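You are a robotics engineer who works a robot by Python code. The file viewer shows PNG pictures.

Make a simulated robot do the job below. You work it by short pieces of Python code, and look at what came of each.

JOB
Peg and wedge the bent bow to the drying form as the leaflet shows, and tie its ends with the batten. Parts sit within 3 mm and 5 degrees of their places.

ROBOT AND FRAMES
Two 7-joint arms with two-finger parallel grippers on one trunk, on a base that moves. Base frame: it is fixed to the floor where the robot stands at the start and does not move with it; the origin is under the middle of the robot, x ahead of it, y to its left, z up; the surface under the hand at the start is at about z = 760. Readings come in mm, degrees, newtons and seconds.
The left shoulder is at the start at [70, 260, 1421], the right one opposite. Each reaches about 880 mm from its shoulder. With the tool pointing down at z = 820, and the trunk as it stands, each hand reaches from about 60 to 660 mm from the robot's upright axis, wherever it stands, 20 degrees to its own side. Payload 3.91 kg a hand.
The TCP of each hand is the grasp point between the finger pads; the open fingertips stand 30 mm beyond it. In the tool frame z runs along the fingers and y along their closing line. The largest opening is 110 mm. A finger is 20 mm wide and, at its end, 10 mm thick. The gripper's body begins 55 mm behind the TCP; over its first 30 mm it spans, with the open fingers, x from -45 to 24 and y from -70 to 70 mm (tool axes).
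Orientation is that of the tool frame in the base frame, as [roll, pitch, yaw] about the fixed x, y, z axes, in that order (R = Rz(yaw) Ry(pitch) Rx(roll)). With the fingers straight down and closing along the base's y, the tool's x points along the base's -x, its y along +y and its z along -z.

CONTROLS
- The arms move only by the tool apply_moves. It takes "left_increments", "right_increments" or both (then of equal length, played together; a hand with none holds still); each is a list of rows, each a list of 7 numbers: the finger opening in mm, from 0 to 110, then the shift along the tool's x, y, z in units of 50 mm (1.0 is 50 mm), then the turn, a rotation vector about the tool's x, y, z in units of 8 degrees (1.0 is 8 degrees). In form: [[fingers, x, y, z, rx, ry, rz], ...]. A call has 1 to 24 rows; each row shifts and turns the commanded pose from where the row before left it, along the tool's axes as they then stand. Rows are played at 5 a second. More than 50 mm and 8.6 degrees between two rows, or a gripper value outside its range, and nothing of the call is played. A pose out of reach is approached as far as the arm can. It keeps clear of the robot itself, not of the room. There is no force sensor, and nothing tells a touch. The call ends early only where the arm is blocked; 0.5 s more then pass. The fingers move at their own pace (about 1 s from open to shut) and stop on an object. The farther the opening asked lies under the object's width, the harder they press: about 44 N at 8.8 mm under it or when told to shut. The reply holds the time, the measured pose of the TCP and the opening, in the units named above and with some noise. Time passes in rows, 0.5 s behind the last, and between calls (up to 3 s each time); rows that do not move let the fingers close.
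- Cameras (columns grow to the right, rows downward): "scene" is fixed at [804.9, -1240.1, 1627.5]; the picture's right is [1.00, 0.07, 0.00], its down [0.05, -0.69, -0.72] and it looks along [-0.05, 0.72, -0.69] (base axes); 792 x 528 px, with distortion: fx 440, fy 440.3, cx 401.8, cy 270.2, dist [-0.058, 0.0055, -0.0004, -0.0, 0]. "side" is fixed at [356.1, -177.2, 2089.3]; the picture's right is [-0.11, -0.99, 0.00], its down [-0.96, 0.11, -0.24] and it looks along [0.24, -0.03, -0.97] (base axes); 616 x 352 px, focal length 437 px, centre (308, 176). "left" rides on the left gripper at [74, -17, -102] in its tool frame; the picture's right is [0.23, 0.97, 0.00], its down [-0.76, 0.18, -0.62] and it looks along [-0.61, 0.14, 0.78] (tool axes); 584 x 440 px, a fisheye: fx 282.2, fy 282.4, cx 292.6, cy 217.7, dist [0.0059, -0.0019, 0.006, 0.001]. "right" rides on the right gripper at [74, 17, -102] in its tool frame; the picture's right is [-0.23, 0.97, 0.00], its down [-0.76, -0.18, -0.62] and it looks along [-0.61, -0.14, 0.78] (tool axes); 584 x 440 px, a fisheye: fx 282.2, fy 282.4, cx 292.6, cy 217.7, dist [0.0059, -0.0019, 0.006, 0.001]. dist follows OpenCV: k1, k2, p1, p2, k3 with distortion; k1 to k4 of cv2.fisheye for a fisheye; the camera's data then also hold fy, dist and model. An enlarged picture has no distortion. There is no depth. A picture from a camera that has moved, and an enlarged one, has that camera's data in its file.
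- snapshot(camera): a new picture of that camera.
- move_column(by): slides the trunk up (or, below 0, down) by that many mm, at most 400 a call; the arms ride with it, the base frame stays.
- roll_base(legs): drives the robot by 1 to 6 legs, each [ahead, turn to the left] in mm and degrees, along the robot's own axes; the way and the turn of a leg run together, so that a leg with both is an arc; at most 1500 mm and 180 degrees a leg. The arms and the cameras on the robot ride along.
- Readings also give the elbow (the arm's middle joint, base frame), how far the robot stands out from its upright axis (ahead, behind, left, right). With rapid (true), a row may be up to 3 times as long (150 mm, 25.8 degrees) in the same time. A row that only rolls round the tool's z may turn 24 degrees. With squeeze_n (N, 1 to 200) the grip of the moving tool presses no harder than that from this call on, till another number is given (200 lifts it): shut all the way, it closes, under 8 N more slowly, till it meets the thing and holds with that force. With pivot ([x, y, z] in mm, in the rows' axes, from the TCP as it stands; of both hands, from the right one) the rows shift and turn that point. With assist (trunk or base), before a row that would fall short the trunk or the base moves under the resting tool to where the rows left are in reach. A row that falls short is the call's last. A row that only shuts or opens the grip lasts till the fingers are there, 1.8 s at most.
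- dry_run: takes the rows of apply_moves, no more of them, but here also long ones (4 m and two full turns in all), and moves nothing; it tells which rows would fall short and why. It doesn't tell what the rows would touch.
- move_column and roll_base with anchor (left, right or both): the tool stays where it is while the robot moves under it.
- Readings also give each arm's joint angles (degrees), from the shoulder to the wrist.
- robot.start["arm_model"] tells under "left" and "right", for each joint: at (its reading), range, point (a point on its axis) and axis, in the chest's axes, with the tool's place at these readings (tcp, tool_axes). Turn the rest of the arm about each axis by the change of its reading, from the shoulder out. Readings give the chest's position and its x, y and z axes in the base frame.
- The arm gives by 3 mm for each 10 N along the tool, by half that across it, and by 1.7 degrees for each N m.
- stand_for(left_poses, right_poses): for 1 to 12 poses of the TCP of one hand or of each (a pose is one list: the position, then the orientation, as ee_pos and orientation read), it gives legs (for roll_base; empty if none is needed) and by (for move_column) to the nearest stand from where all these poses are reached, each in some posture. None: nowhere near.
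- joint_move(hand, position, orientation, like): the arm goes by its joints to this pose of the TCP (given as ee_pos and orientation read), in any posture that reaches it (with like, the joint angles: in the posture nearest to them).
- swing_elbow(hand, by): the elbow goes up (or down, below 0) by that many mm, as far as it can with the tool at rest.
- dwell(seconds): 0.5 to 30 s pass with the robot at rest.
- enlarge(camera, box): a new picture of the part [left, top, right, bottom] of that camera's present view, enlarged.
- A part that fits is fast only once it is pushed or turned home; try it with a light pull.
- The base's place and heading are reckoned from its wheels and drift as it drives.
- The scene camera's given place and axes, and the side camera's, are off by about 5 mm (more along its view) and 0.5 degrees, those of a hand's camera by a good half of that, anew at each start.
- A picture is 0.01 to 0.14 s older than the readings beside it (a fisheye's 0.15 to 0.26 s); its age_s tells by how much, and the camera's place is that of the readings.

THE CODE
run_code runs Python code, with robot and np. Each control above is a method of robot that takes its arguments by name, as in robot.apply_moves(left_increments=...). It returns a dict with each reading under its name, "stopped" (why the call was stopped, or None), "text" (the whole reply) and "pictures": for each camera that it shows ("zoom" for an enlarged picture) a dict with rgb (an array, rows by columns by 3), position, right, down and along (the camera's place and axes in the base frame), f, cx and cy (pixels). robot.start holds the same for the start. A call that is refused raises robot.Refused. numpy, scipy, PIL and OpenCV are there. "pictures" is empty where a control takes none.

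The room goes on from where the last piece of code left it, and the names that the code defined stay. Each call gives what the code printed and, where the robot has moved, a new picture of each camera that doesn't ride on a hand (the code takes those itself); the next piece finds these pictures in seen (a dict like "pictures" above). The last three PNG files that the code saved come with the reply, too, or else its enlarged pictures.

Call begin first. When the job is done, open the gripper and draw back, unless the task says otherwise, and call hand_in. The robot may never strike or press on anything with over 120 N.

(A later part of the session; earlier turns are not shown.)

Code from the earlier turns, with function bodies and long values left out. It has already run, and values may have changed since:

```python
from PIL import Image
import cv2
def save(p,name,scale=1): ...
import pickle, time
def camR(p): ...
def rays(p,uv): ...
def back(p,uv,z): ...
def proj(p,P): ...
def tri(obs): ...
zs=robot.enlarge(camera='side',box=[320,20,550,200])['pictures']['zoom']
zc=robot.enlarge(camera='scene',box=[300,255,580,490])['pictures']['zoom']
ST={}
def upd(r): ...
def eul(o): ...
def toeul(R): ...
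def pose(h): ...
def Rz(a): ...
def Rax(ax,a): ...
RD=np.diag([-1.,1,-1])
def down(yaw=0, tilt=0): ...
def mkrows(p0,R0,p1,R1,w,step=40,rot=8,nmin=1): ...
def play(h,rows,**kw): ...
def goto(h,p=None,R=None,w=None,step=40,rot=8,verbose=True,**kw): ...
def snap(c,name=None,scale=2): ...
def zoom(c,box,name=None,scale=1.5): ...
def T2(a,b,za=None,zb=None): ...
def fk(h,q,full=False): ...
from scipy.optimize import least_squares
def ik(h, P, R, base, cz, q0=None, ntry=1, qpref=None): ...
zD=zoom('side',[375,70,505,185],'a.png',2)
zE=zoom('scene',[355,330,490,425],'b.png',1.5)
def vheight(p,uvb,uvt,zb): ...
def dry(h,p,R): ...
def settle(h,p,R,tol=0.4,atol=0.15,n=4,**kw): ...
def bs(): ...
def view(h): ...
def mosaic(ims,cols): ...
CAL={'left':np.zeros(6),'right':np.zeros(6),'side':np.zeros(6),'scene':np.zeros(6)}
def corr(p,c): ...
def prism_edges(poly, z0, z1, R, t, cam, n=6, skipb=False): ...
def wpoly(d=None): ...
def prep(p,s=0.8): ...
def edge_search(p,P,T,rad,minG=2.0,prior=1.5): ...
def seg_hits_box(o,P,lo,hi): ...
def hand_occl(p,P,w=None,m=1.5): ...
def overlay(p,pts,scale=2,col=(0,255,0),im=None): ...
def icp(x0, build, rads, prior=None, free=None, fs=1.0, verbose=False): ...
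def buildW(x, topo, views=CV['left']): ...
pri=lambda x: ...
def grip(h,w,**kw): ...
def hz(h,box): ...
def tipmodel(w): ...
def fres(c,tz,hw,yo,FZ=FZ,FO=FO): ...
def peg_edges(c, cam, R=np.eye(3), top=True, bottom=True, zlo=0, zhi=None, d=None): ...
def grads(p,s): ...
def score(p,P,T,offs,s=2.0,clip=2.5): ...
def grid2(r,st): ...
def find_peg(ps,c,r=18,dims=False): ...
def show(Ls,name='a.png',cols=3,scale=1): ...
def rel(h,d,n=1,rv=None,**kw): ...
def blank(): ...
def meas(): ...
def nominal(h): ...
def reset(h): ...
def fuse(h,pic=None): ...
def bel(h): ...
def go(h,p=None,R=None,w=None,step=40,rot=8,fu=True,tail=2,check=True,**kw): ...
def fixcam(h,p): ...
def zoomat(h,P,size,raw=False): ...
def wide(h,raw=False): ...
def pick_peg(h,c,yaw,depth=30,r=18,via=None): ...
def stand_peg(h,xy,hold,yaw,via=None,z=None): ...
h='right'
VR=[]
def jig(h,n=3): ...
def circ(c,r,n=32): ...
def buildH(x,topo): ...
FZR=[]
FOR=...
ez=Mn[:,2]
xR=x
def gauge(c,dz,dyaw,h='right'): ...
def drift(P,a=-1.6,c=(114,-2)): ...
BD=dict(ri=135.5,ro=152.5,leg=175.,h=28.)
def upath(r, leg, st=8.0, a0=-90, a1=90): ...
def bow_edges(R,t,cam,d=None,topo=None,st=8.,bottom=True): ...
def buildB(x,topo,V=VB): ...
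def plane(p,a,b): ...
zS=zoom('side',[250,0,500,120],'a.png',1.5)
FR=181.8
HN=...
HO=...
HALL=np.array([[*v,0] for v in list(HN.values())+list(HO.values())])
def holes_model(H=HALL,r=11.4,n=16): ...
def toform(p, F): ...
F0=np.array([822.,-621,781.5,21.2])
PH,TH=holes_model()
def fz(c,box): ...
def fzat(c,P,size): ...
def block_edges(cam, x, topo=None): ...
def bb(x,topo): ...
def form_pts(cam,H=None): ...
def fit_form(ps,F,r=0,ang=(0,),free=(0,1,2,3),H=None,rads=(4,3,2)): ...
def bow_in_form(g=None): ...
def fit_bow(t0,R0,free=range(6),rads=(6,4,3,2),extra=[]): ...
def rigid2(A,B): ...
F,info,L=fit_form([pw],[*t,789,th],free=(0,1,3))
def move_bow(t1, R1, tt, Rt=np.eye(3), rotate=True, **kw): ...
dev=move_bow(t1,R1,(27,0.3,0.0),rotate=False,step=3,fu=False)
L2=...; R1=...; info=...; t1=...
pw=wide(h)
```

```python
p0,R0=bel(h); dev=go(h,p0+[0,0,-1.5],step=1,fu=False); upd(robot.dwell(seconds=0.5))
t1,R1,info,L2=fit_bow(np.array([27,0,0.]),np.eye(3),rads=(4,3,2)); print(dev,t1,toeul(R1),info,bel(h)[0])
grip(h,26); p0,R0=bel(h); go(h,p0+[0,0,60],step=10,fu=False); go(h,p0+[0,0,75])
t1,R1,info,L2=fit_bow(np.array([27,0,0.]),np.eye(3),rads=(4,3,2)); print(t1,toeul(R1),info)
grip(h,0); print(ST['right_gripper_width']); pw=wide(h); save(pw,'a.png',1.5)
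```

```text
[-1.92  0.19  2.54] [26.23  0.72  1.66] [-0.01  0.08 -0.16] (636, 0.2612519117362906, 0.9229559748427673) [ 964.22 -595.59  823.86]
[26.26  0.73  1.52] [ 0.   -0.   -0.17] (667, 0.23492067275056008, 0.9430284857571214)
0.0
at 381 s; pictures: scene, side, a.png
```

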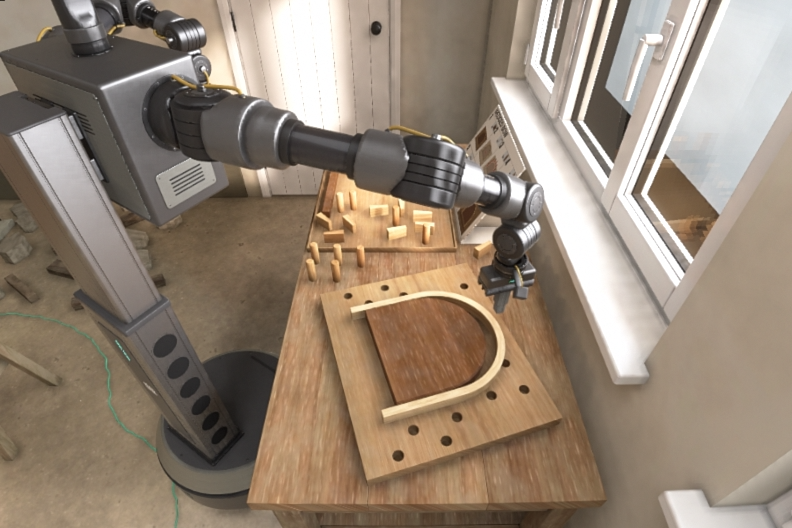

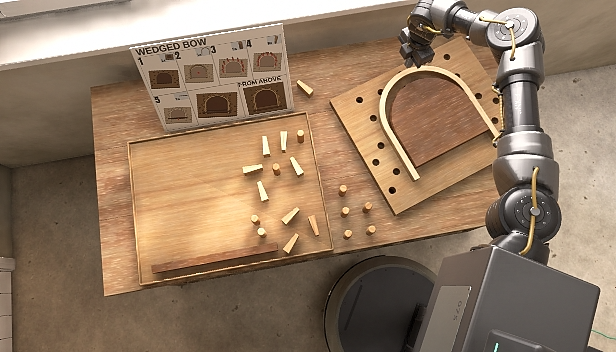

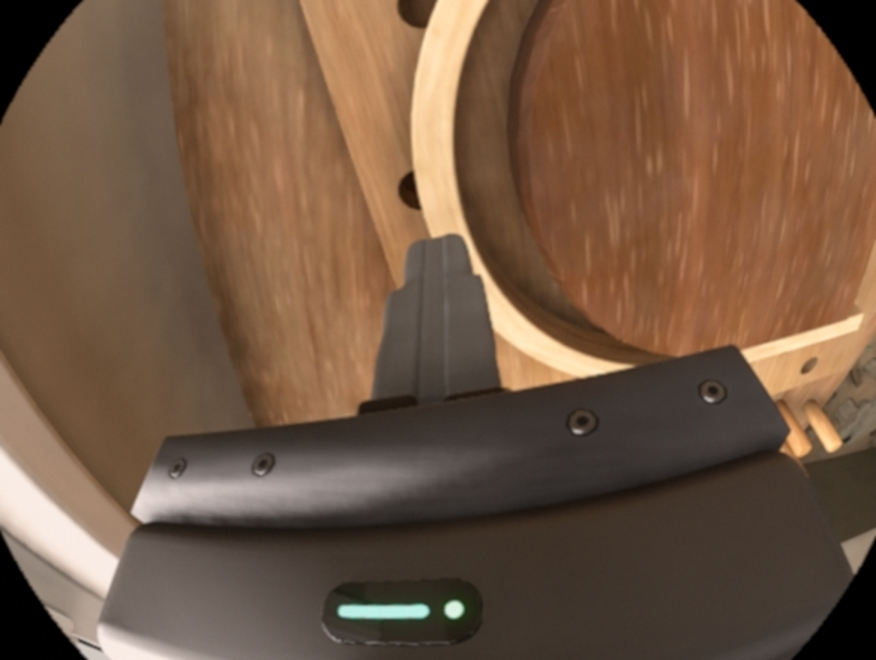

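```python
def W(P): return F[:3]+Rz(F[3])@np.array(P,float)
F[:2]=[803.6,-654.9]; F[2]=791.5
R=down(F[3]+90)
go(h,W((200,0,100)),R); go(h,W((200,0,70)),R,step=15); print(go(h,W((200,0,37)),R,step=8,fu=False))
xx=200
for tgt in(12,4):
    xx=(153.7+10+tgt) if tgt==12 else xx-(t1[0]-tgt)
    dev=go(h,W((xx,0,37)),R,step=2.5,fu=False); upd(robot.dwell(seconds=0.5))
    t1,R1,info,L2=fit_bow(np.array([tgt,0,1.5]),np.eye(3),rads=(8,6,4,3,2)); print(xx,dev,t1,toeul(R1),info)
Image.fromarray(mosaic([overlay(p,P[::2],1.1) for p,P,T in L2[::-1]],2)).save('a.png')
```

```text
[-0.28 -0.09  0.8 ]
175.7 [ 0.06 -1.99  1.  ] [12.52  0.45  1.58] [ 0.01 -0.02 -0.22] (652, 0.2624965921583493, 0.941717791411043)
167.17733321826685 [ 1.57  1.42 -0.1 ] [4.42 0.69 1.67] [ 0.02 -0.06 -0.05] (650, 0.30154240071432, 0.9338461538461539)
at 390 s; pictures: scene, side, a.png
```

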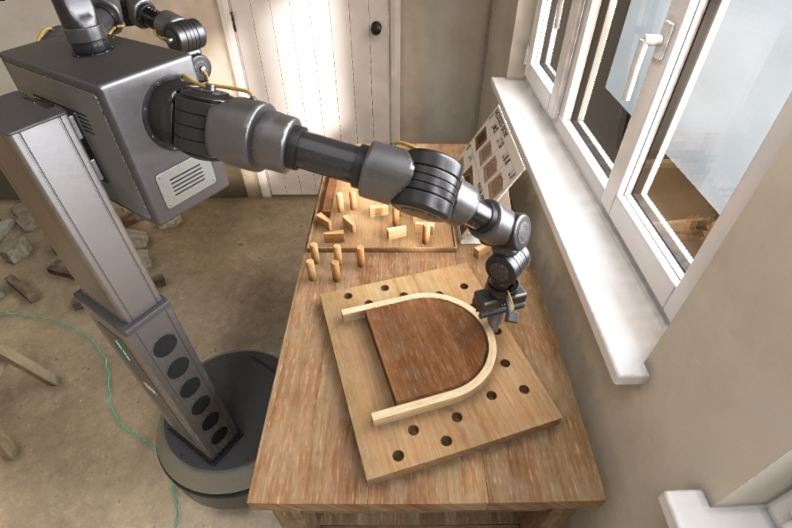

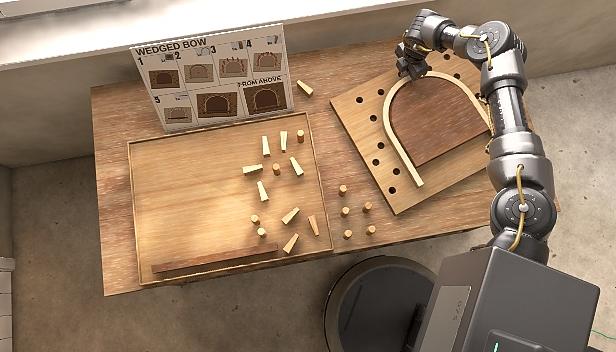

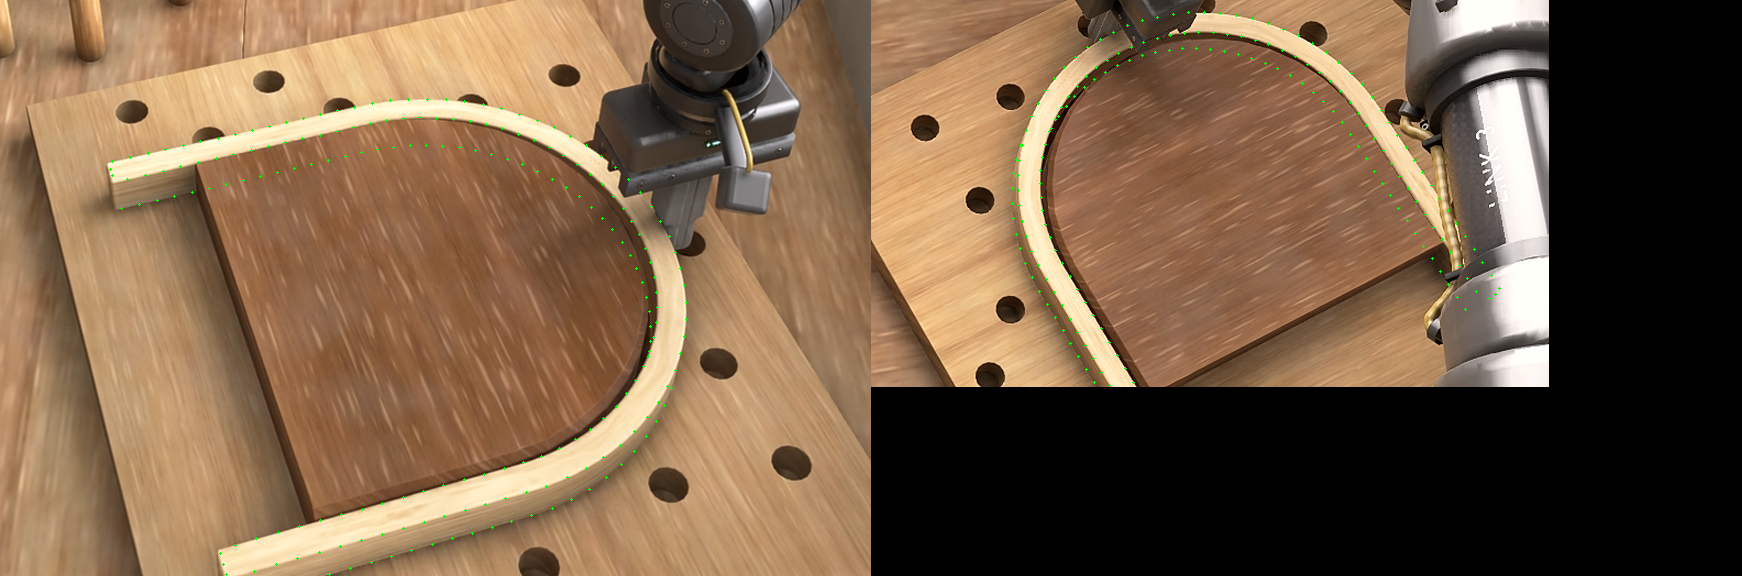

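```python
xx-=4.3; dev=go(h,W((xx,0,37)),R,step=1.5,fu=False); upd(robot.dwell(seconds=0.5))
t1,R1,info,L2=fit_bow(np.array([0,0,1.5]),np.eye(3),rads=(4,3,2)); print(xx,dev,t1,toeul(R1),info)
go(h,W((xx+6,0,37)),R,step=3,fu=False); go(h,W((xx+6,0,130)),R,step=20,w=110)
SV=[]
for P,y in [((170,0,130),180),((140,110,130),220),((0,170,130),270),((-90,150,150),200),((0,0,180),180),((-90,-170,130),90),((0,-170,130),100),((140,-110,130),140)]:
    try:
        go(h,W(P)+[0,0,10],down(F[3]+y)); go(h,W(P)); jig(h,2); upd(robot.dwell(seconds=0.5))
        SV.append(fixcam(h,zoom(h,[150,0,450,280]))); print(P,ST['right_joint angles'],ST['chest position'][2])
    except RuntimeError as e: print(P,e)
Image.fromarray(cv2.resize(mosaic([overlay(toform(corr(p,CAL[h]),F),PH,1) for p in SV],4),None,fx=.7,fy=.7)).save('a.png')
```

```text
162.87733321826684 [-0.19 -0.21  0.4 ] [-0.11  0.64  1.63] [ 0.02 -0.1  -0.12] (649, 0.3305012002964725, 0.9167950693374423)
(170, 0, 130) [89.9, 80.8, -120.1, 66.8, -61.9, 11.5, -61.2] 1303.1
(140, 110, 130) [92.0, 77.0, -119.6, 85.6, -62.5, 2.0, -81.0] 1307.0
(0, 170, 130) [89.6, 80.1, -118.3, 119.7, -64.7, -13.6, -103.8] 1305.7
(-90, 150, 150) [84.8, 86.9, -114.6, 138.9, -69.2, -22.1, -22.5] 1305.7
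(0, 0, 180) [80.5, 106.1, -100.4, 113.5, -71.0, -5.3, -44.1] 1308.6
(-90, -170, 130) [85.6, 126.4, -115.2, 99.6, -61.2, -2.0, 11.8] 1299.1
(0, -170, 130) [85.0, 112.5, -116.8, 84.3, -58.6, 4.6, 2.3] 1308.9
(140, -110, 130) [70.9, 88.8, -103.3, 59.2, -61.4, 15.5, -36.0] 1305.6
at 431 s; pictures: scene, side, a.png
```

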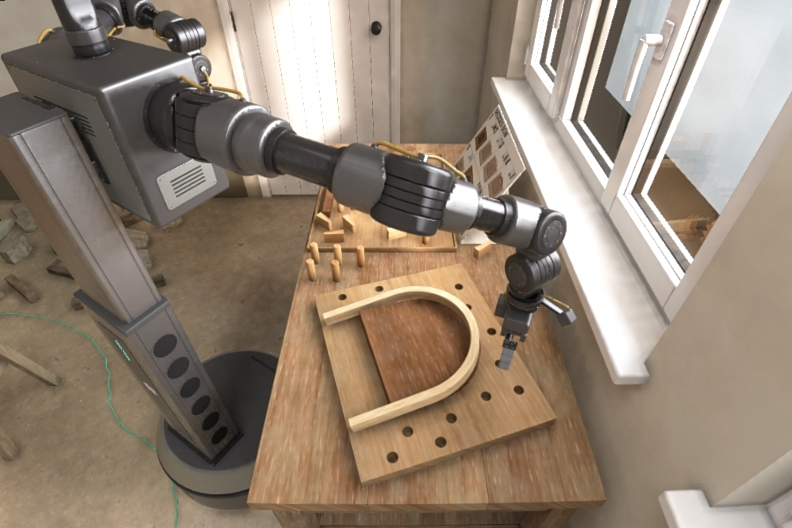

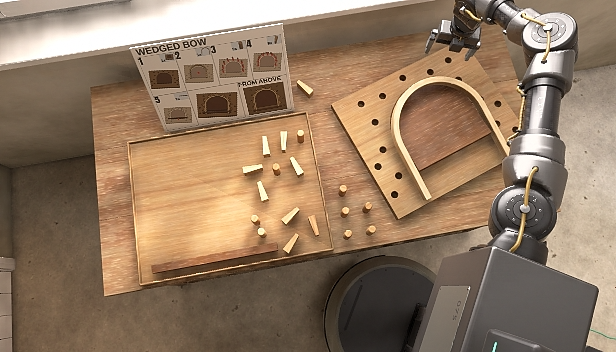

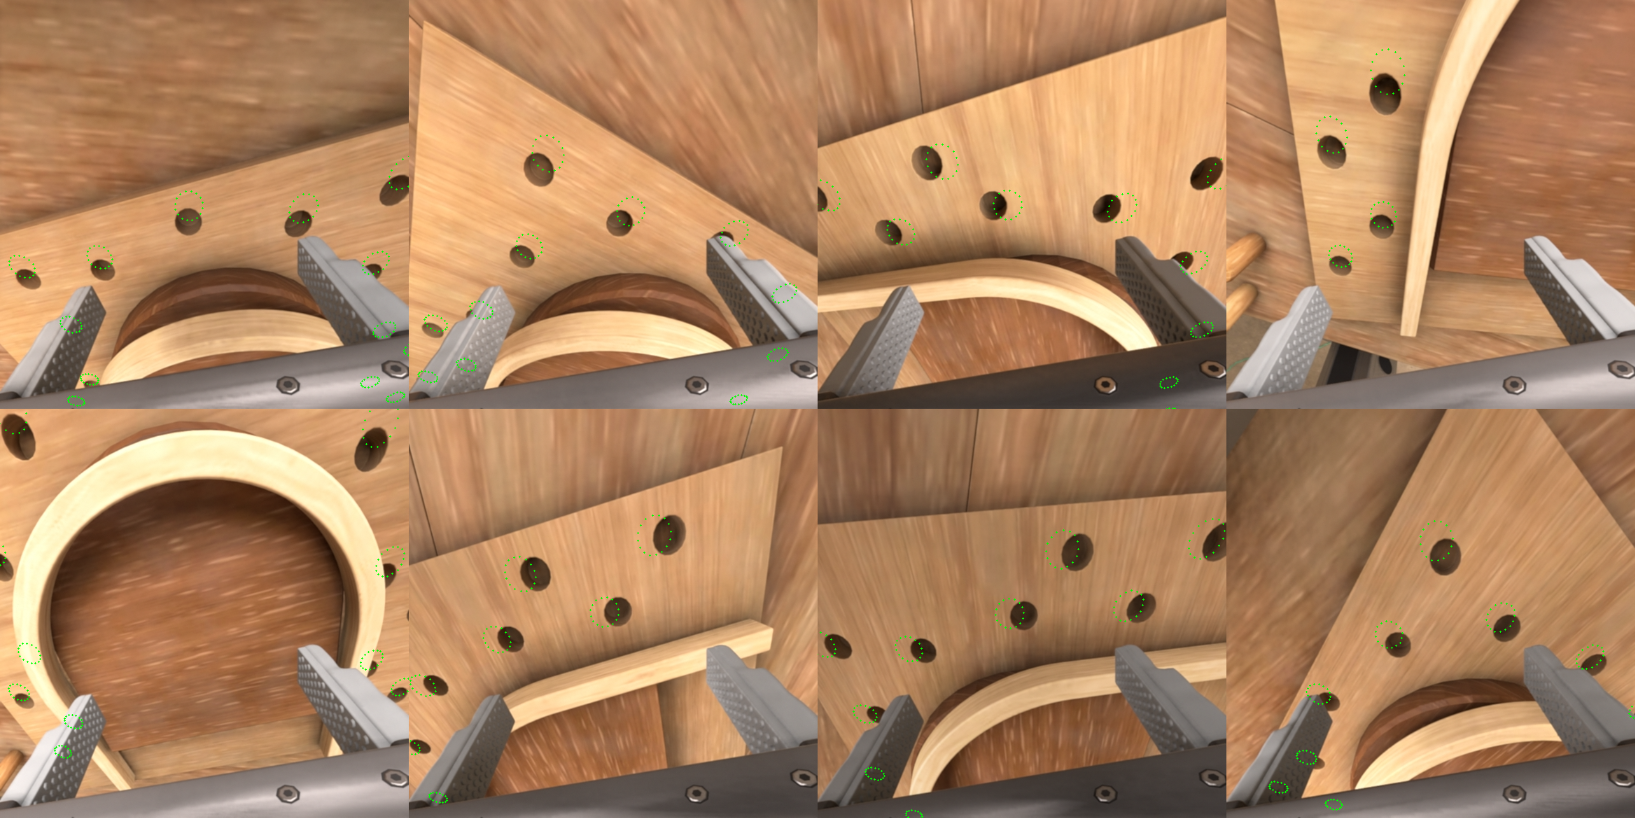

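```python
go(h,W((200,200,150)),down(F[3]+140))
def reg_fixed(r=16,H=None):
    global F0
    ps=[corr(zoom('side',[325,30,540,220]),CAL['side']),corr(zoom('scene',[305,260,575,485]),CAL['scene'])]
    Fn,info,L=fit_form_h(ps,F0,r,H); print('F0',F0,'->',Fn,info); F0=Fn; return L
def fit_form_h(ps,F,r,H=None,free=(0,1,3),ang=(-1,0,1),rads=(5,3,2)):
    F=np.array(F,float); P,T=holes_model(HALL if H is None else H)
    for p in ps: prep(p); grads(p,1.5)
    if r>0:
        best=None; offs=grid2(r,1.0)
        for a in ang:
            G=F+[0,0,0,a]; S=sum(score(toform(p,G),P,T,offs,s=1.5,clip=6) for p in ps)
            if best is None or S.max()>best[0]: G[:3]+=Rz(G[3])@offs[S.argmax()]; best=(S.max(),G)
        F=best[1]
    b=lambda x,t:([(toform(p,x),P,T) for p in ps],1)
    x,info=icp(F,b,rads,free=list(free)); return x,info,b(x,None)[0]
L=reg_fixed()
pa=fzat('scene',(0,0,20),240); pb=fzat('side',(0,0,20),220)
save(pa,'a.png',1.5); save(pb,'b.png',2)
```

```text
F0 [ 822.  -621.   781.5   21.2] -> [ 809.   -624.67  781.5    21.62] (428, 0.2792715839909974, 0.9042056074766355)
at 434 s; pictures: scene, side, a.png, b.png
```

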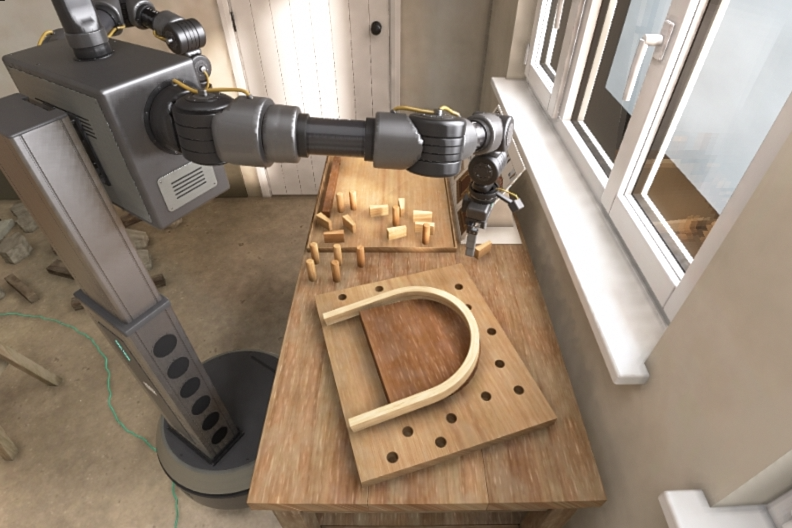

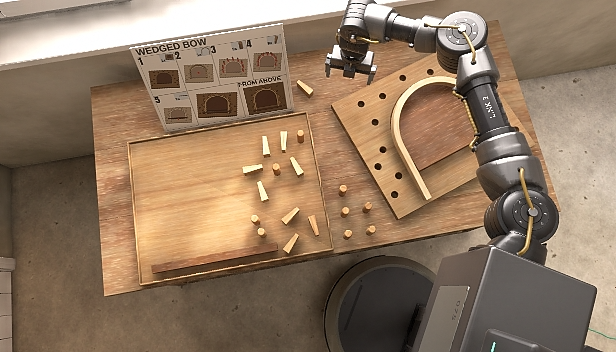

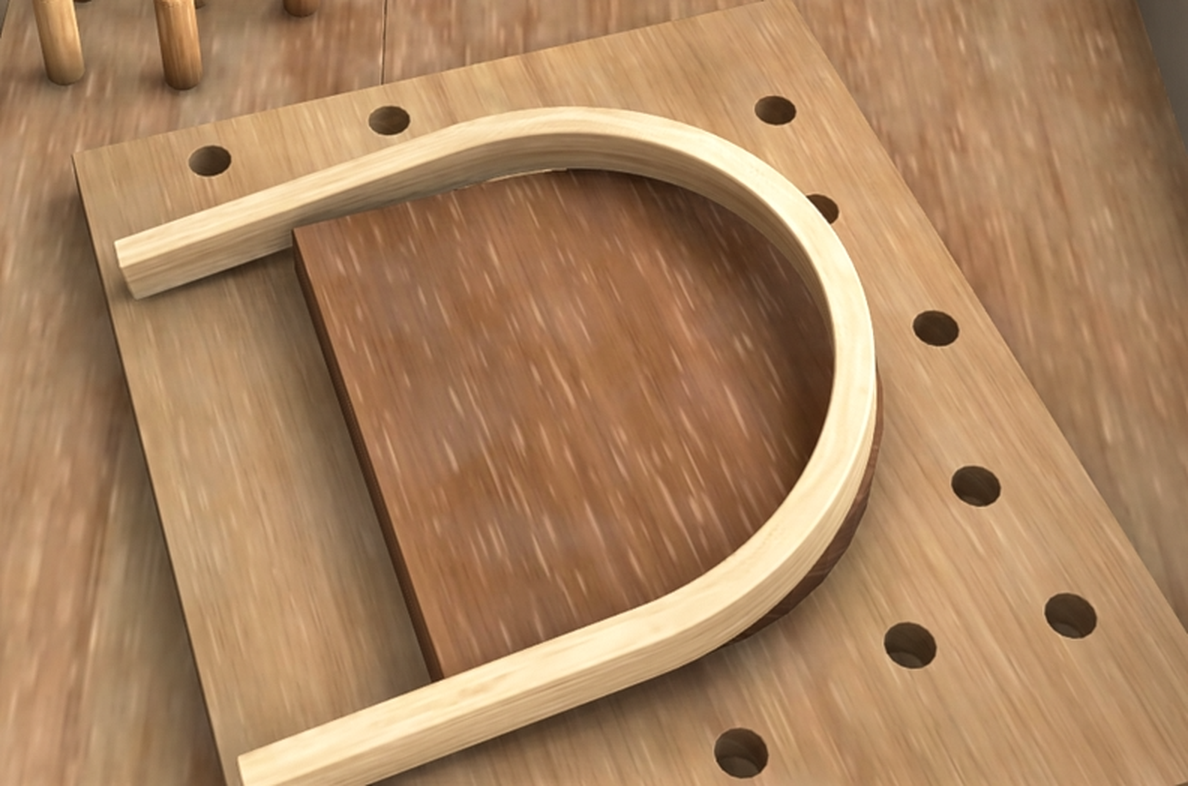

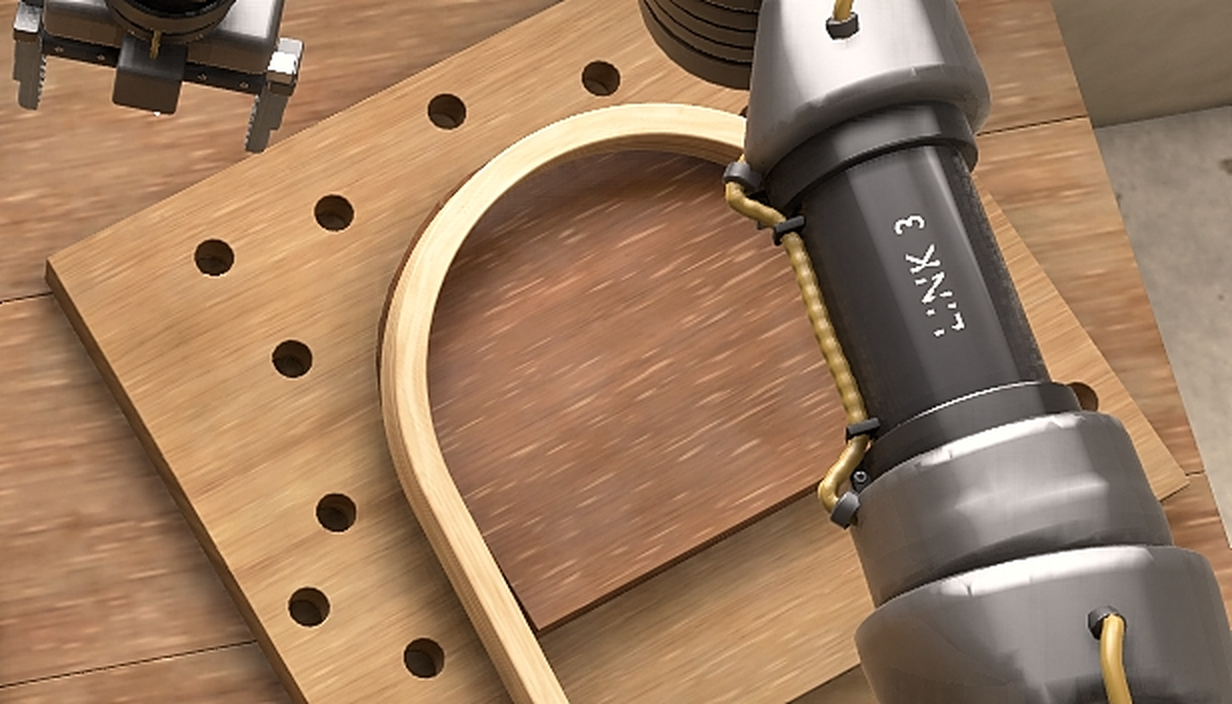

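```python
Rg=Rax([0,1,0],-9.5); tg=np.array([-25,0,29.])
V=[pa,pb]; best=None
for pitch in(-8,-9.5,-11,-12.5):
  for x0 in range(-40,-10,2):
    Rg=Rax([0,1,0],pitch); tg=np.array([x0,0,174*np.sin(np.radians(-pitch))]); S=0
    for p in V:
        P,T,_=bow_edges(Rg,tg,p['position']); S+=score(p,P,T,np.zeros((1,3)),s=2,clip=6)[0]
    if best is None or S>best[0]: best=(S,pitch,Rg,tg)
print(best[0],best[1],best[3])
t1,R1,info,L2=fit_bow(best[3],best[2],rads=(6,4,3,2)); print(t1,toeul(R1),info)
# survey: hand camera mount + form pose + hole pattern
for p in SV: prep(p)
Fg=F.copy(); Fg[:2]+=[-13,-3.7]; Fg[3]+=0.4
Fg,info,L=fit_form_h([corr(p,CAL[h]) for p in SV],Fg,6,ang=(0,),free=(0,1,2,3)); print(Fg,info)
Image.fromarray(mosaic([overlay(p,P[::2],1.1) for p,P,T in L2[::-1]],2)).save('a.png')
```

```text
7.0065399043750975 -11 [-26.    0.   33.2]
[-26.45   0.1   31.26] [-0.04 -9.68 -0.58] (607, 0.1932047712923164, 0.9373970345963756)
[ 791.29 -656.39  790.31   20.19] (577, 0.659302915158347, 0.7885615251299827)
at 434 s; pictures: a.png
```

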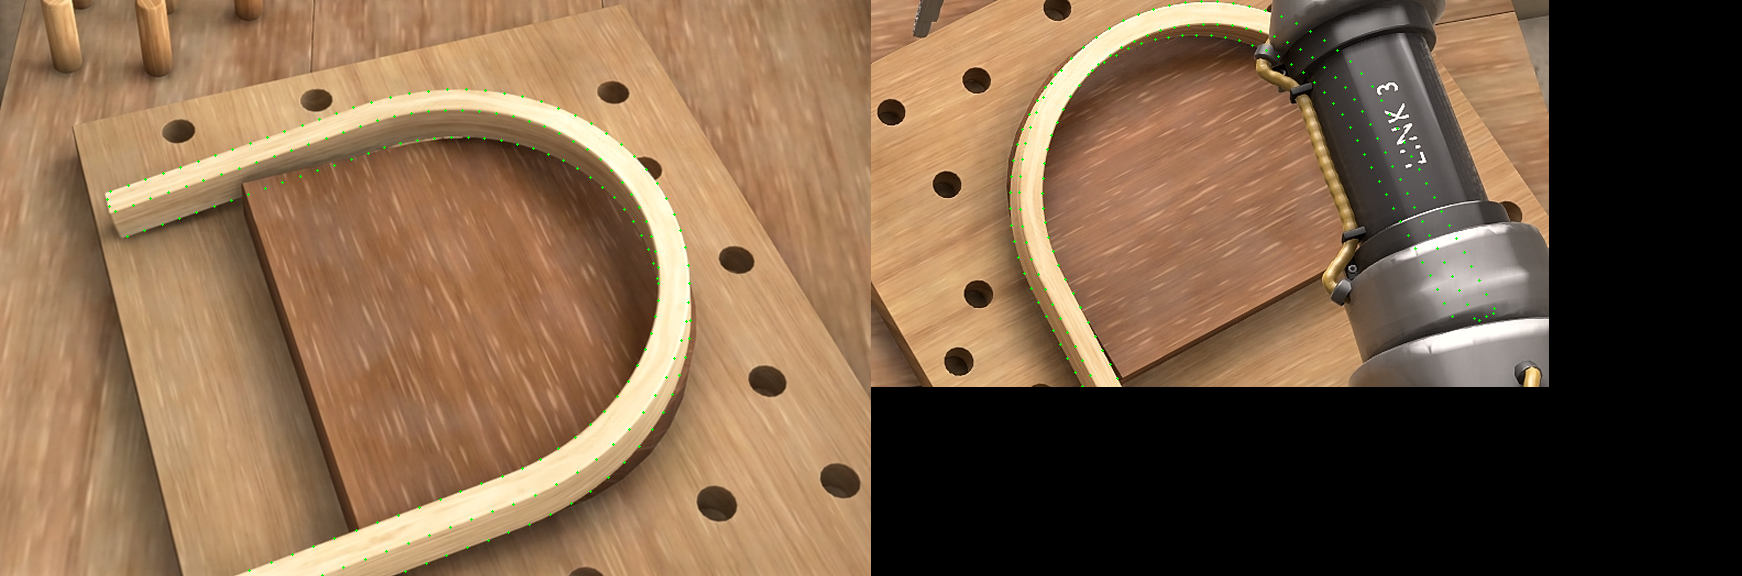

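```python
def pattern(R,l1,oy,oa,ob,oc):
    hn=[(-l1,R),(0,R)]+[(R*np.cos(np.radians(a)),R*np.sin(np.radians(a))) for a in(60,30,0,-30,-60)]+[(0,-R),(-l1,-R)]
    ho=[(-oa,oy),(-ob,oy),(oc,oc),(-oa,-oy),(-ob,-oy),(oc,-oc)]
    return np.array([[*v,0] for v in hn+ho])
VV=SV+VR; nv=len(VV)
t_,th_,e_=rigid2([HO['a'],HO['b'],HN['L1'],HN['L2'],HN['L3']],xR[8:].reshape(-1,2)); FA,info,_=fit_form_h([corr(p,CAL[h]) for p in VR],[*t_,789,th_],8,ang=(-2,-1.5,-1,0,1,1.5,2),free=(0,1,2,3)); print(FA,info)
c0=CAL[h].copy(); k0=c0[:3]@ez; e1=np.cross(ez,[1,0,0]); e1/=np.linalg.norm(e1); e2=np.cross(ez,e1)
def calof(x): return np.r_[c0[:3]+x[0]*e1+x[1]*e2,x[2:5]]
def bJ(x,t):
    c=calof(x); P,T=holes_model(pattern(*x[15:21]),x[21],24); L=[]
    for i,p in enumerate(VV):
        G=x[5:9] if i<len(SV) else x[9:13]; q=toform(corr(p,c),G); d=x[22+3*i:25+3*i]
        PP=P+d
        if i<len(SV): PP=PP+np.outer(P[:,0]*x[13]+P[:,1]*x[14],[0,0,1])/1000
        L.append((q,PP,T))
    return L,1
x0=np.r_[0,0,c0[3:],Fg,FA,0,0,FR,95.5,223,140.6,40.2,166.1,11.35,np.zeros(3*nv)]
def icp2(x0,build,rads,prior):
    x=np.array(x0,float)
    for rad in rads:
        L,_=build(x,None); M=[]
        for p,P,T in L:
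            q,n,ok,g=edge_search(p,P,T,rad,minG=5); ok&=~hand_occl(p,P)
            r=((proj(p,P)-q)*n).sum(1); M.append((q[ok],n[ok],ok))
        w=None
        for it in range(3):
            def f(y,raw=False):
                r=np.concatenate([((proj(p,P[m[2]])-m[0])*m[1]).sum(1) for (p,P,T),m in zip(build(y,1)[0],M)])
                return r if raw else np.r_[r*w,prior(y)]
            r=f(x,True); w=1/np.sqrt(1+(r/max(0.4,rad/4 if it==0 else 0.4))**2)/0.6
            x=least_squares(f,x,method='lm',max_nfev=3*len(x)).x
        print(rad,len(r),np.median(abs(f(x,True))))
    return x
t=time.time(); xJ=icp2(x0,bJ,[4,2],lambda x:np.r_[x[22:]/0.5,x[13:15]/3]); print(time.time()-t)
print('cal',calof(xJ),'was',c0); print('F',xJ[5:9],xJ[9:13],'tilt',xJ[13:15]); print('pattern',xJ[15:22]); print(xJ[22:].reshape(-1,3)); print(fres(calof(xJ),30,9.9,1.18,FZR,FOR))
blank()
```

```text
[ 815.06 -630.38  789.31   20.72] (493, 0.5022760007757474, 0.920892494929006)
4 1655 0.140360671408063
2 1629 0.13673269361097112
11.666703939437866
cal [-0.46  0.4   2.33 -0.02  0.18 -0.36] was [-0.8  -0.74  1.43  0.21  0.15 -0.46]
F [ 791.59 -656.57  790.56   20.17] [ 814.77 -629.2   790.34   20.81] tilt [-0.47  2.32]
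pattern [180.9   94.97 222.02 139.95  39.95 165.06  11.23]
[[-0.31  0.48  0.23]
 [-0.26  0.36 -0.17]
 [ 0.74 -0.19 -0.39]
 [ 0.17 -0.17 -0.63]
 [-0.61  0.   -0.09]
 [ 0.07 -0.04  0.39]
 [-0.41 -0.18 -0.06]
 [ 0.6  -0.26  0.72]
 [ 0.16 -0.04 -0.11]
 [ 0.49  0.22 -0.39]
 [-0.33 -0.15  0.34]
 [ 0.1  -0.26  0.63]
 [ 0.07 -0.62 -0.27]
 [-0.15  0.85 -0.4 ]
 [-0.34  0.    0.19]]
[-3.6  -8.25 -0.96 -6.27 -0.01 -6.47 -0.11 -6.2  -4.19 -7.14 -3.07 -3.36  2.69 -7.77]
at 434 s; pictures: a.png
```

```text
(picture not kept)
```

```python
c=calof(xJ); s=least_squares(lambda y:fres(gauge(c,y[0],0),30,y[1],y[2],FZR,FOR),[0,10,0.5]); print(s.x,s.fun)
CAL['right']=gauge(c,s.x[0],0); F=xJ[5:9].copy(); F[2]-=s.x[0]; print(F)
HALL=pattern(181,95,222,140,40,165); HN=dict(zip(['L1','L2','L3','L4','T','R4','R3','R2','R1'],HALL[:9,:2])); RH=11.27
def holes_model(H=None,r=RH,n=16):
    PT=[circ(c,r,n) for c in (HALL if H is None else H)]; return np.vstack([a for a,b in PT]),np.vstack([b for a,b in PT])
PH,TH=holes_model(); Fold=np.array([822.,-621,781.5,21.2])
for nm,pics in(('side',[zs,zD,zS]),('scene',[zc,zE])):
    def b(x,t): return [(corr(toform(p,Fold),x),PH,TH) for p in pics],1
    CAL[nm],info=icp(CAL[nm],b,[3,2,2]); print(nm,CAL[nm],info)
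reg_fixed(3); BD.update(ri=135.1,ro=153.,leg=174.,h=29.5)
t1,R1,info,L2=fit_bow(t1-[0,0,1.5],R1,rads=(4,3,2)); print(t1,toeul(R1),info)
RF=Rz(F[3]); Rgr=RF@R1@Rz(90)@RD; apx=F[:3]+RF@(t1+R1@np.array([144,0,34.5])); up=RF@R1[:,2]
print(apx,toeul(Rgr))
go(h,w=40); go(h,apx+up*90,Rgr); go(h,apx+up*45,Rgr,step=15)
p=toform(zoomat(h,apx-up*10,220),F); P,T,_=bow_edges(R1,t1,p['position'],st=3); Image.fromarray(overlay(p,P,1.5)).save('a.png')
```

```text
[1.25 9.74 0.75] [-2.35 -1.62 -0.49 -1.46 -0.85  0.92 -0.9  -0.96 -0.41 -0.08 -0.11  1.63 -0.67  1.11]
[ 791.59 -656.57  789.31   20.17]
side [ 0.31  3.58  8.19 -0.23 -0.08 -0.12] (581, 0.157079914419071, 0.9931153184165232)
scene [-8.66  5.67  1.99 -0.21 -0.43  0.13] (270, 0.20316667074205444, 1.0)
F0 [ 809.   -624.67  781.5    21.62] -> [ 809.12 -624.65  781.5    21.61] (429, 0.23362827587996715, 0.9114219114219114)
[-26.17  -0.21  29.84] [-0.08 -9.75 -0.61] (608, 0.4578556270160332, 0.8848684210526315)
[ 895.3  -620.18  877.54] [-170.25   -0.08  -70.46]
at 439 s; pictures: scene, side, a.png
```

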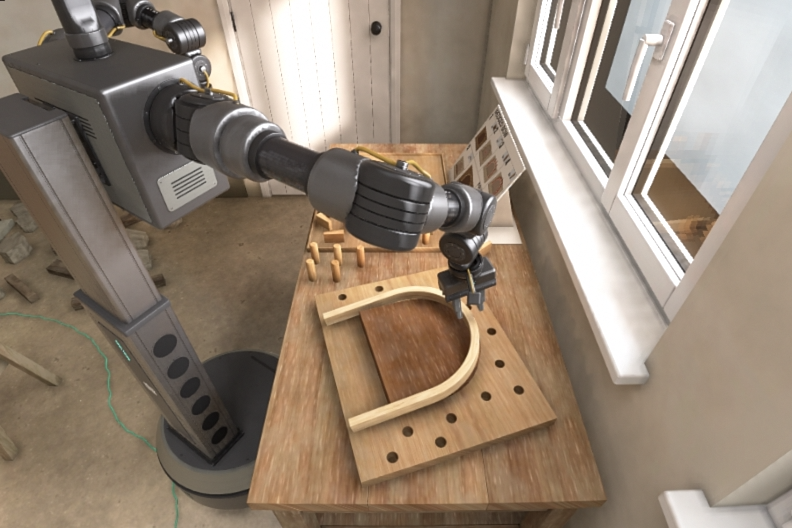

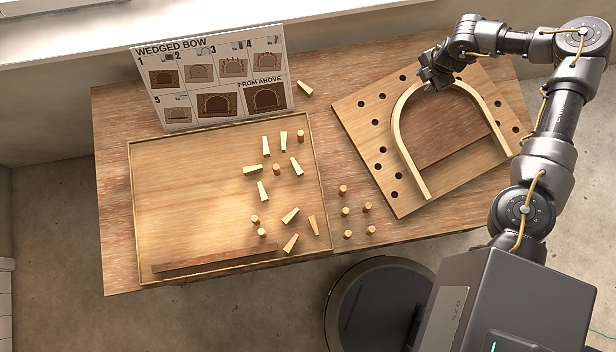

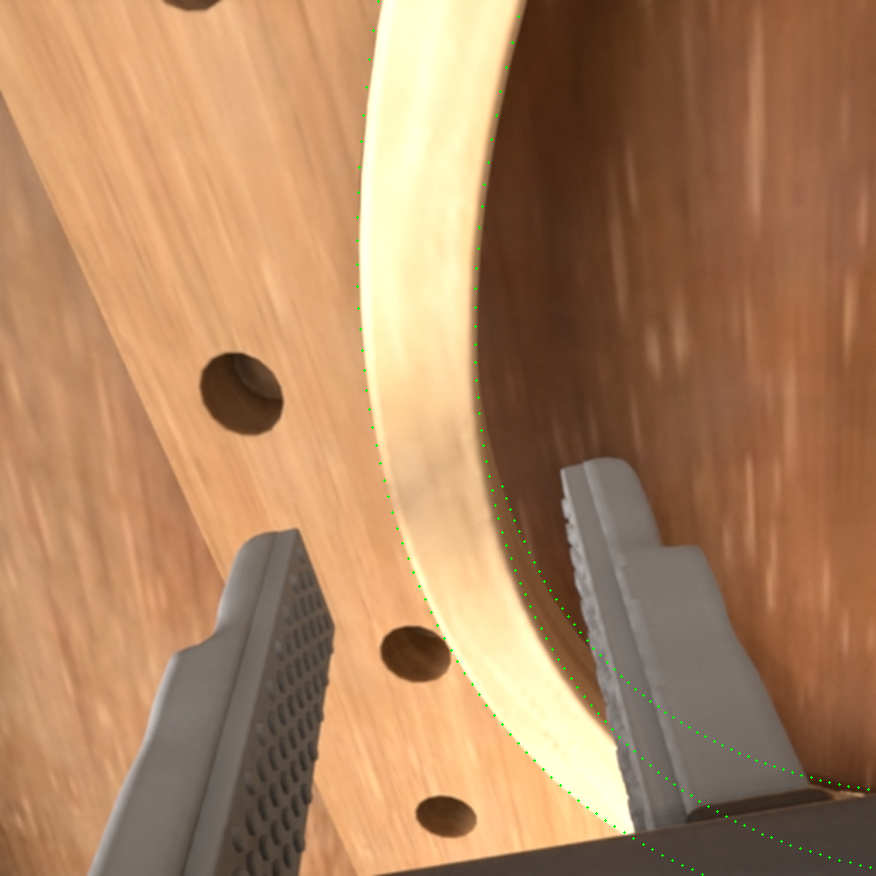

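```python
print(go(h,apx,Rgr,step=7,fu=False)); grip(h,24); grip(h,0); upd(robot.dwell(seconds=0.6)); print(ST['right_gripper_width'])
assert 16<ST['right_gripper_width']<19.5
t1,R1,info,L2=fit_bow(t1,R1,rads=(4,3,2)); print(t1,toeul(R1),info)
Rp=Rax([0,1,0],-9.75)
for tt,Rt in(((-26,0,40),Rp),((28,0,40),Rp),((28,0,20),np.eye(3))):
    dev=move_bow(t1,R1,tt,Rt,step=5,rot=1.5,fu=False); upd(robot.dwell(seconds=0.5))
    t1,R1,info,L2=fit_bow(np.array(tt,float),Rt,rads=(5,3,2)); print(dev,t1,toeul(R1),info)
    assert np.linalg.norm(t1-tt)<3.5
Image.fromarray(mosaic([overlay(p,P[::2],1.1) for p,P,T in L2[::-1]],2)).save('a.png')
```

```text
[-2.   -2.42 -1.24]
18.5
[-26.25  -0.01  29.58] [ 0.01 -9.85 -0.65] (643, 0.5046261987177164, 0.9020217729393468)
[ 1.5  -0.   -1.02] [-24.69   0.03  39.7 ] [-0.01 -9.96 -0.02] (653, 0.5591416888375598, 0.9096477794793262)
[ 1.14 -0.16 -1.03] [28.47  1.12 39.81] [ -0.01 -10.03   0.03] (672, 0.549069223388761, 0.8973214285714286)
[-1.15  0.02 -0.17] [27.46  0.51 20.  ] [-0.15  0.28 -0.09] (669, 0.4573992164547917, 0.9043348281016442)
at 451 s; pictures: scene, side, a.png
```

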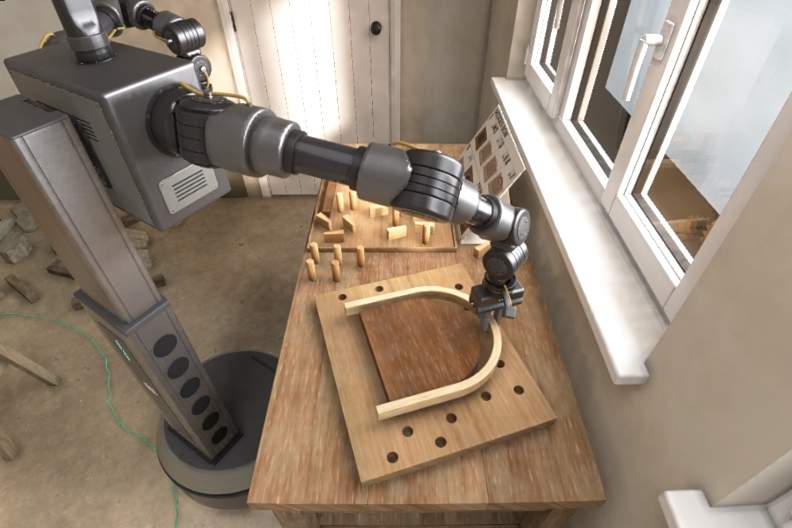

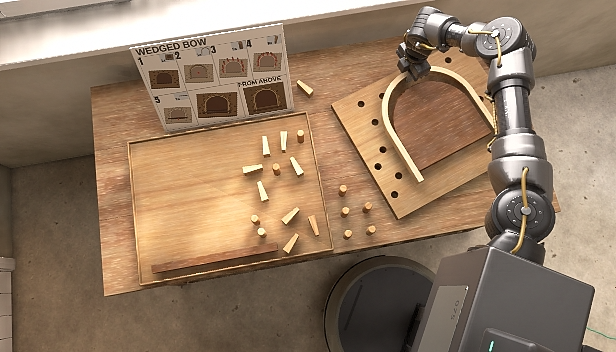

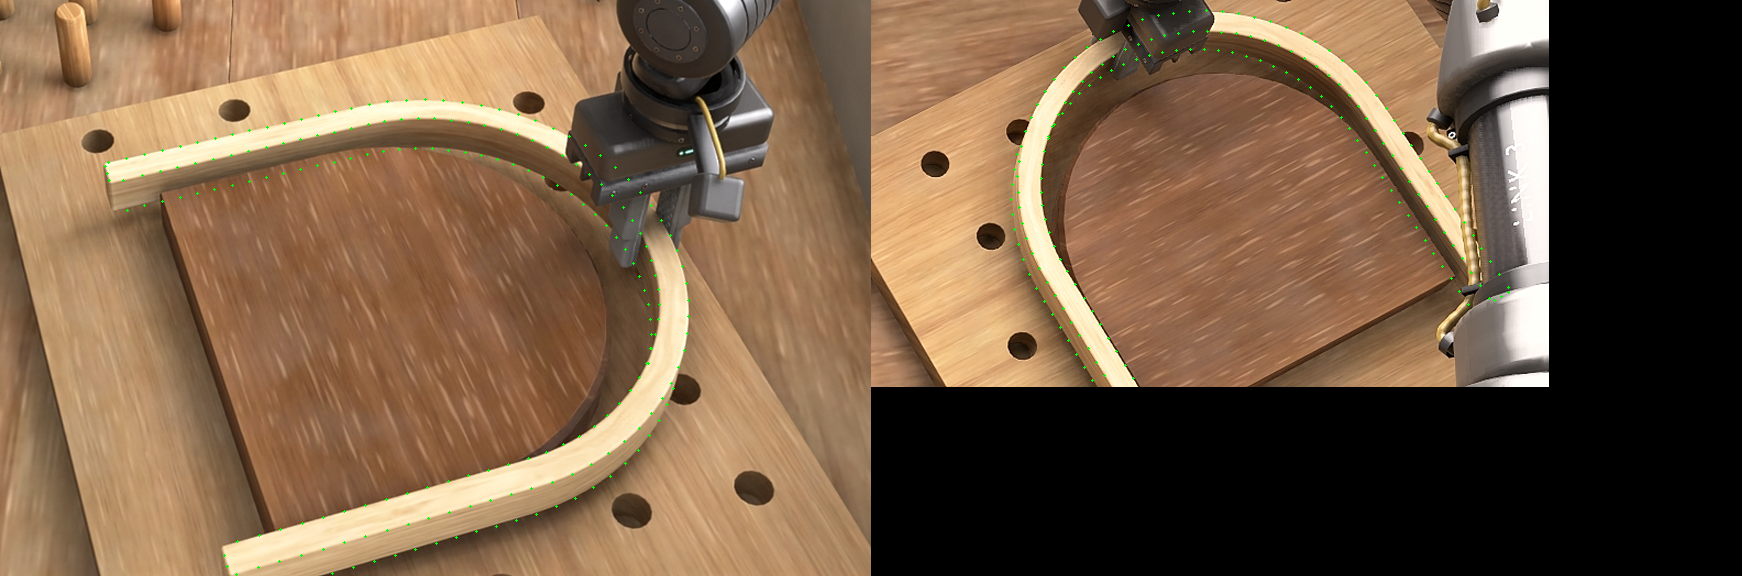

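```python
dev=move_bow(t1,R1,(27,0.0,8),rotate=False,step=4,fu=False); upd(robot.dwell(seconds=0.5))
t1,R1,info,L2=fit_bow(np.array([27,0,8.]),np.eye(3),rads=(4,3,2)); print(dev,t1,toeul(R1),info)
dev=move_bow(t1,R1,(27,0.0,-0.5),rotate=False,step=2,fu=False); upd(robot.dwell(seconds=0.5))
t1,R1,info,L2=fit_bow(np.array([27,0,0.]),np.eye(3),rads=(4,3,2)); print(dev,t1,toeul(R1),info,bel(h)[0])
assert t1[2]<1.8
grip(h,26); p0,R0=bel(h); go(h,p0+[0,0,60],step=10,fu=False); go(h,p0+[0,0,75]); grip(h,0)
R=down(F[3]+90)
go(h,W((200,0,100)),R); go(h,W((200,0,70)),R,step=15); print(go(h,W((200,0,38)),R,step=8,fu=False))
for tgt in(10,3,0):
    xx=(153+10+tgt) if tgt==10 else xx-(t1[0]-tgt)
    dev=go(h,W((xx,0,38)),R,step=2.5 if tgt==10 else 1.5,fu=False); upd(robot.dwell(seconds=0.5))
    t1,R1,info,L2=fit_bow(np.array([tgt,0,0.]),np.eye(3),rads=(6,4,3,2)); print(xx,dev,t1,toeul(R1),info)
go(h,W((xx+6,0,38)),R,step=3,fu=False); go(h,W((xx+6,0,140)),R,step=20)
t1,R1,info,L2=fit_bow(np.array([0,0,0.]),np.eye(3),rads=(4,3,2)); print(t1,toeul(R1),info)
Image.fromarray(mosaic([overlay(p,P[::2],1.1) for p,P,T in L2[::-1]],2)).save('a.png')
```

```text
[ 0.11 -0.15  0.32] [26.85 -1.18  8.88] [-0.16  0.3  -0.07] (645, 0.4241852282960936, 0.9162790697674419)
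[0.08 0.39 1.5 ] [26.06  0.24  0.58] [-0.07  0.23 -0.11] (640, 0.49029965734861203, 0.8875) [ 951.82 -598.29  822.  ]
[-1.83 -0.88 -0.31]
173 [-2.28 -0.77  0.59] [ 9.52 -0.37  0.19] [-0.01 -0.14  0.08] (643, 0.4685431971833943, 0.8911353032659409)
166.48011162330343 [-2.06 -1.52 -0.71] [ 3.07 -0.36  0.2 ] [ 0.02 -0.19  0.12] (632, 0.5213544550788041, 0.8734177215189873)
163.40724069039305 [-2.18 -2.56 -2.71] [-0.52 -0.39  0.4 ] [ 0.06 -0.28  0.12] (643, 0.5943002121047348, 0.880248833592535)
[-0.96 -0.51 -0.12] [-0.02 -0.03  0.09] (657, 0.5403612244395007, 0.8508371385083714)
at 474 s; pictures: scene, side, a.png
```

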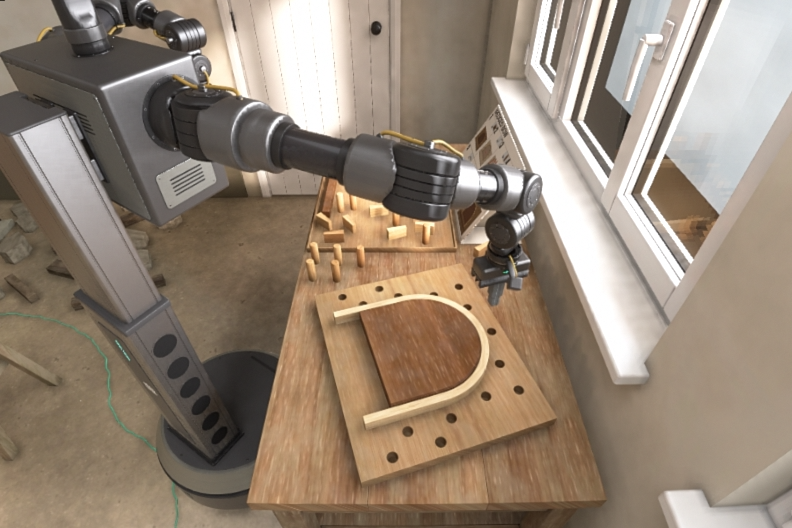

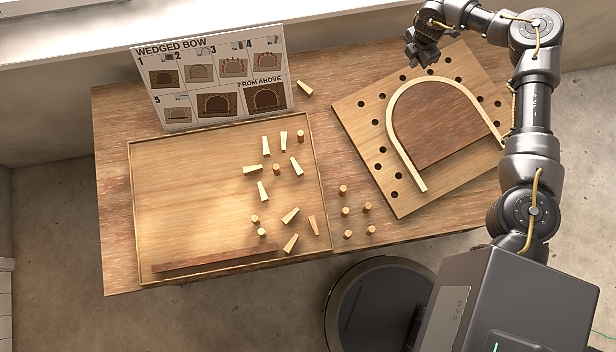

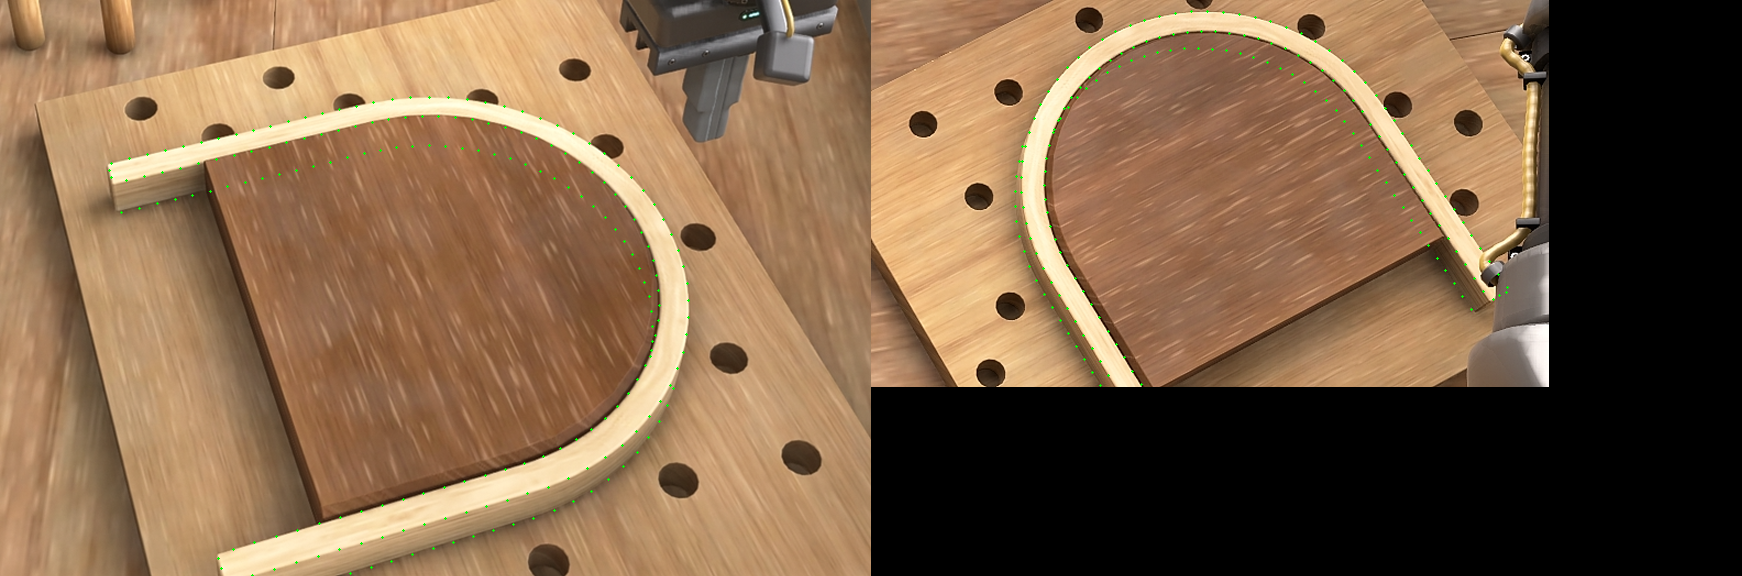

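```python
grip(h,50)
pz=fz('side',[235,70,400,262]); save(pz,'a.png',2); print(pz['rgb'].shape)
```

```text
(352, 616, 3)
at 475 s; pictures: scene, side, a.png
```

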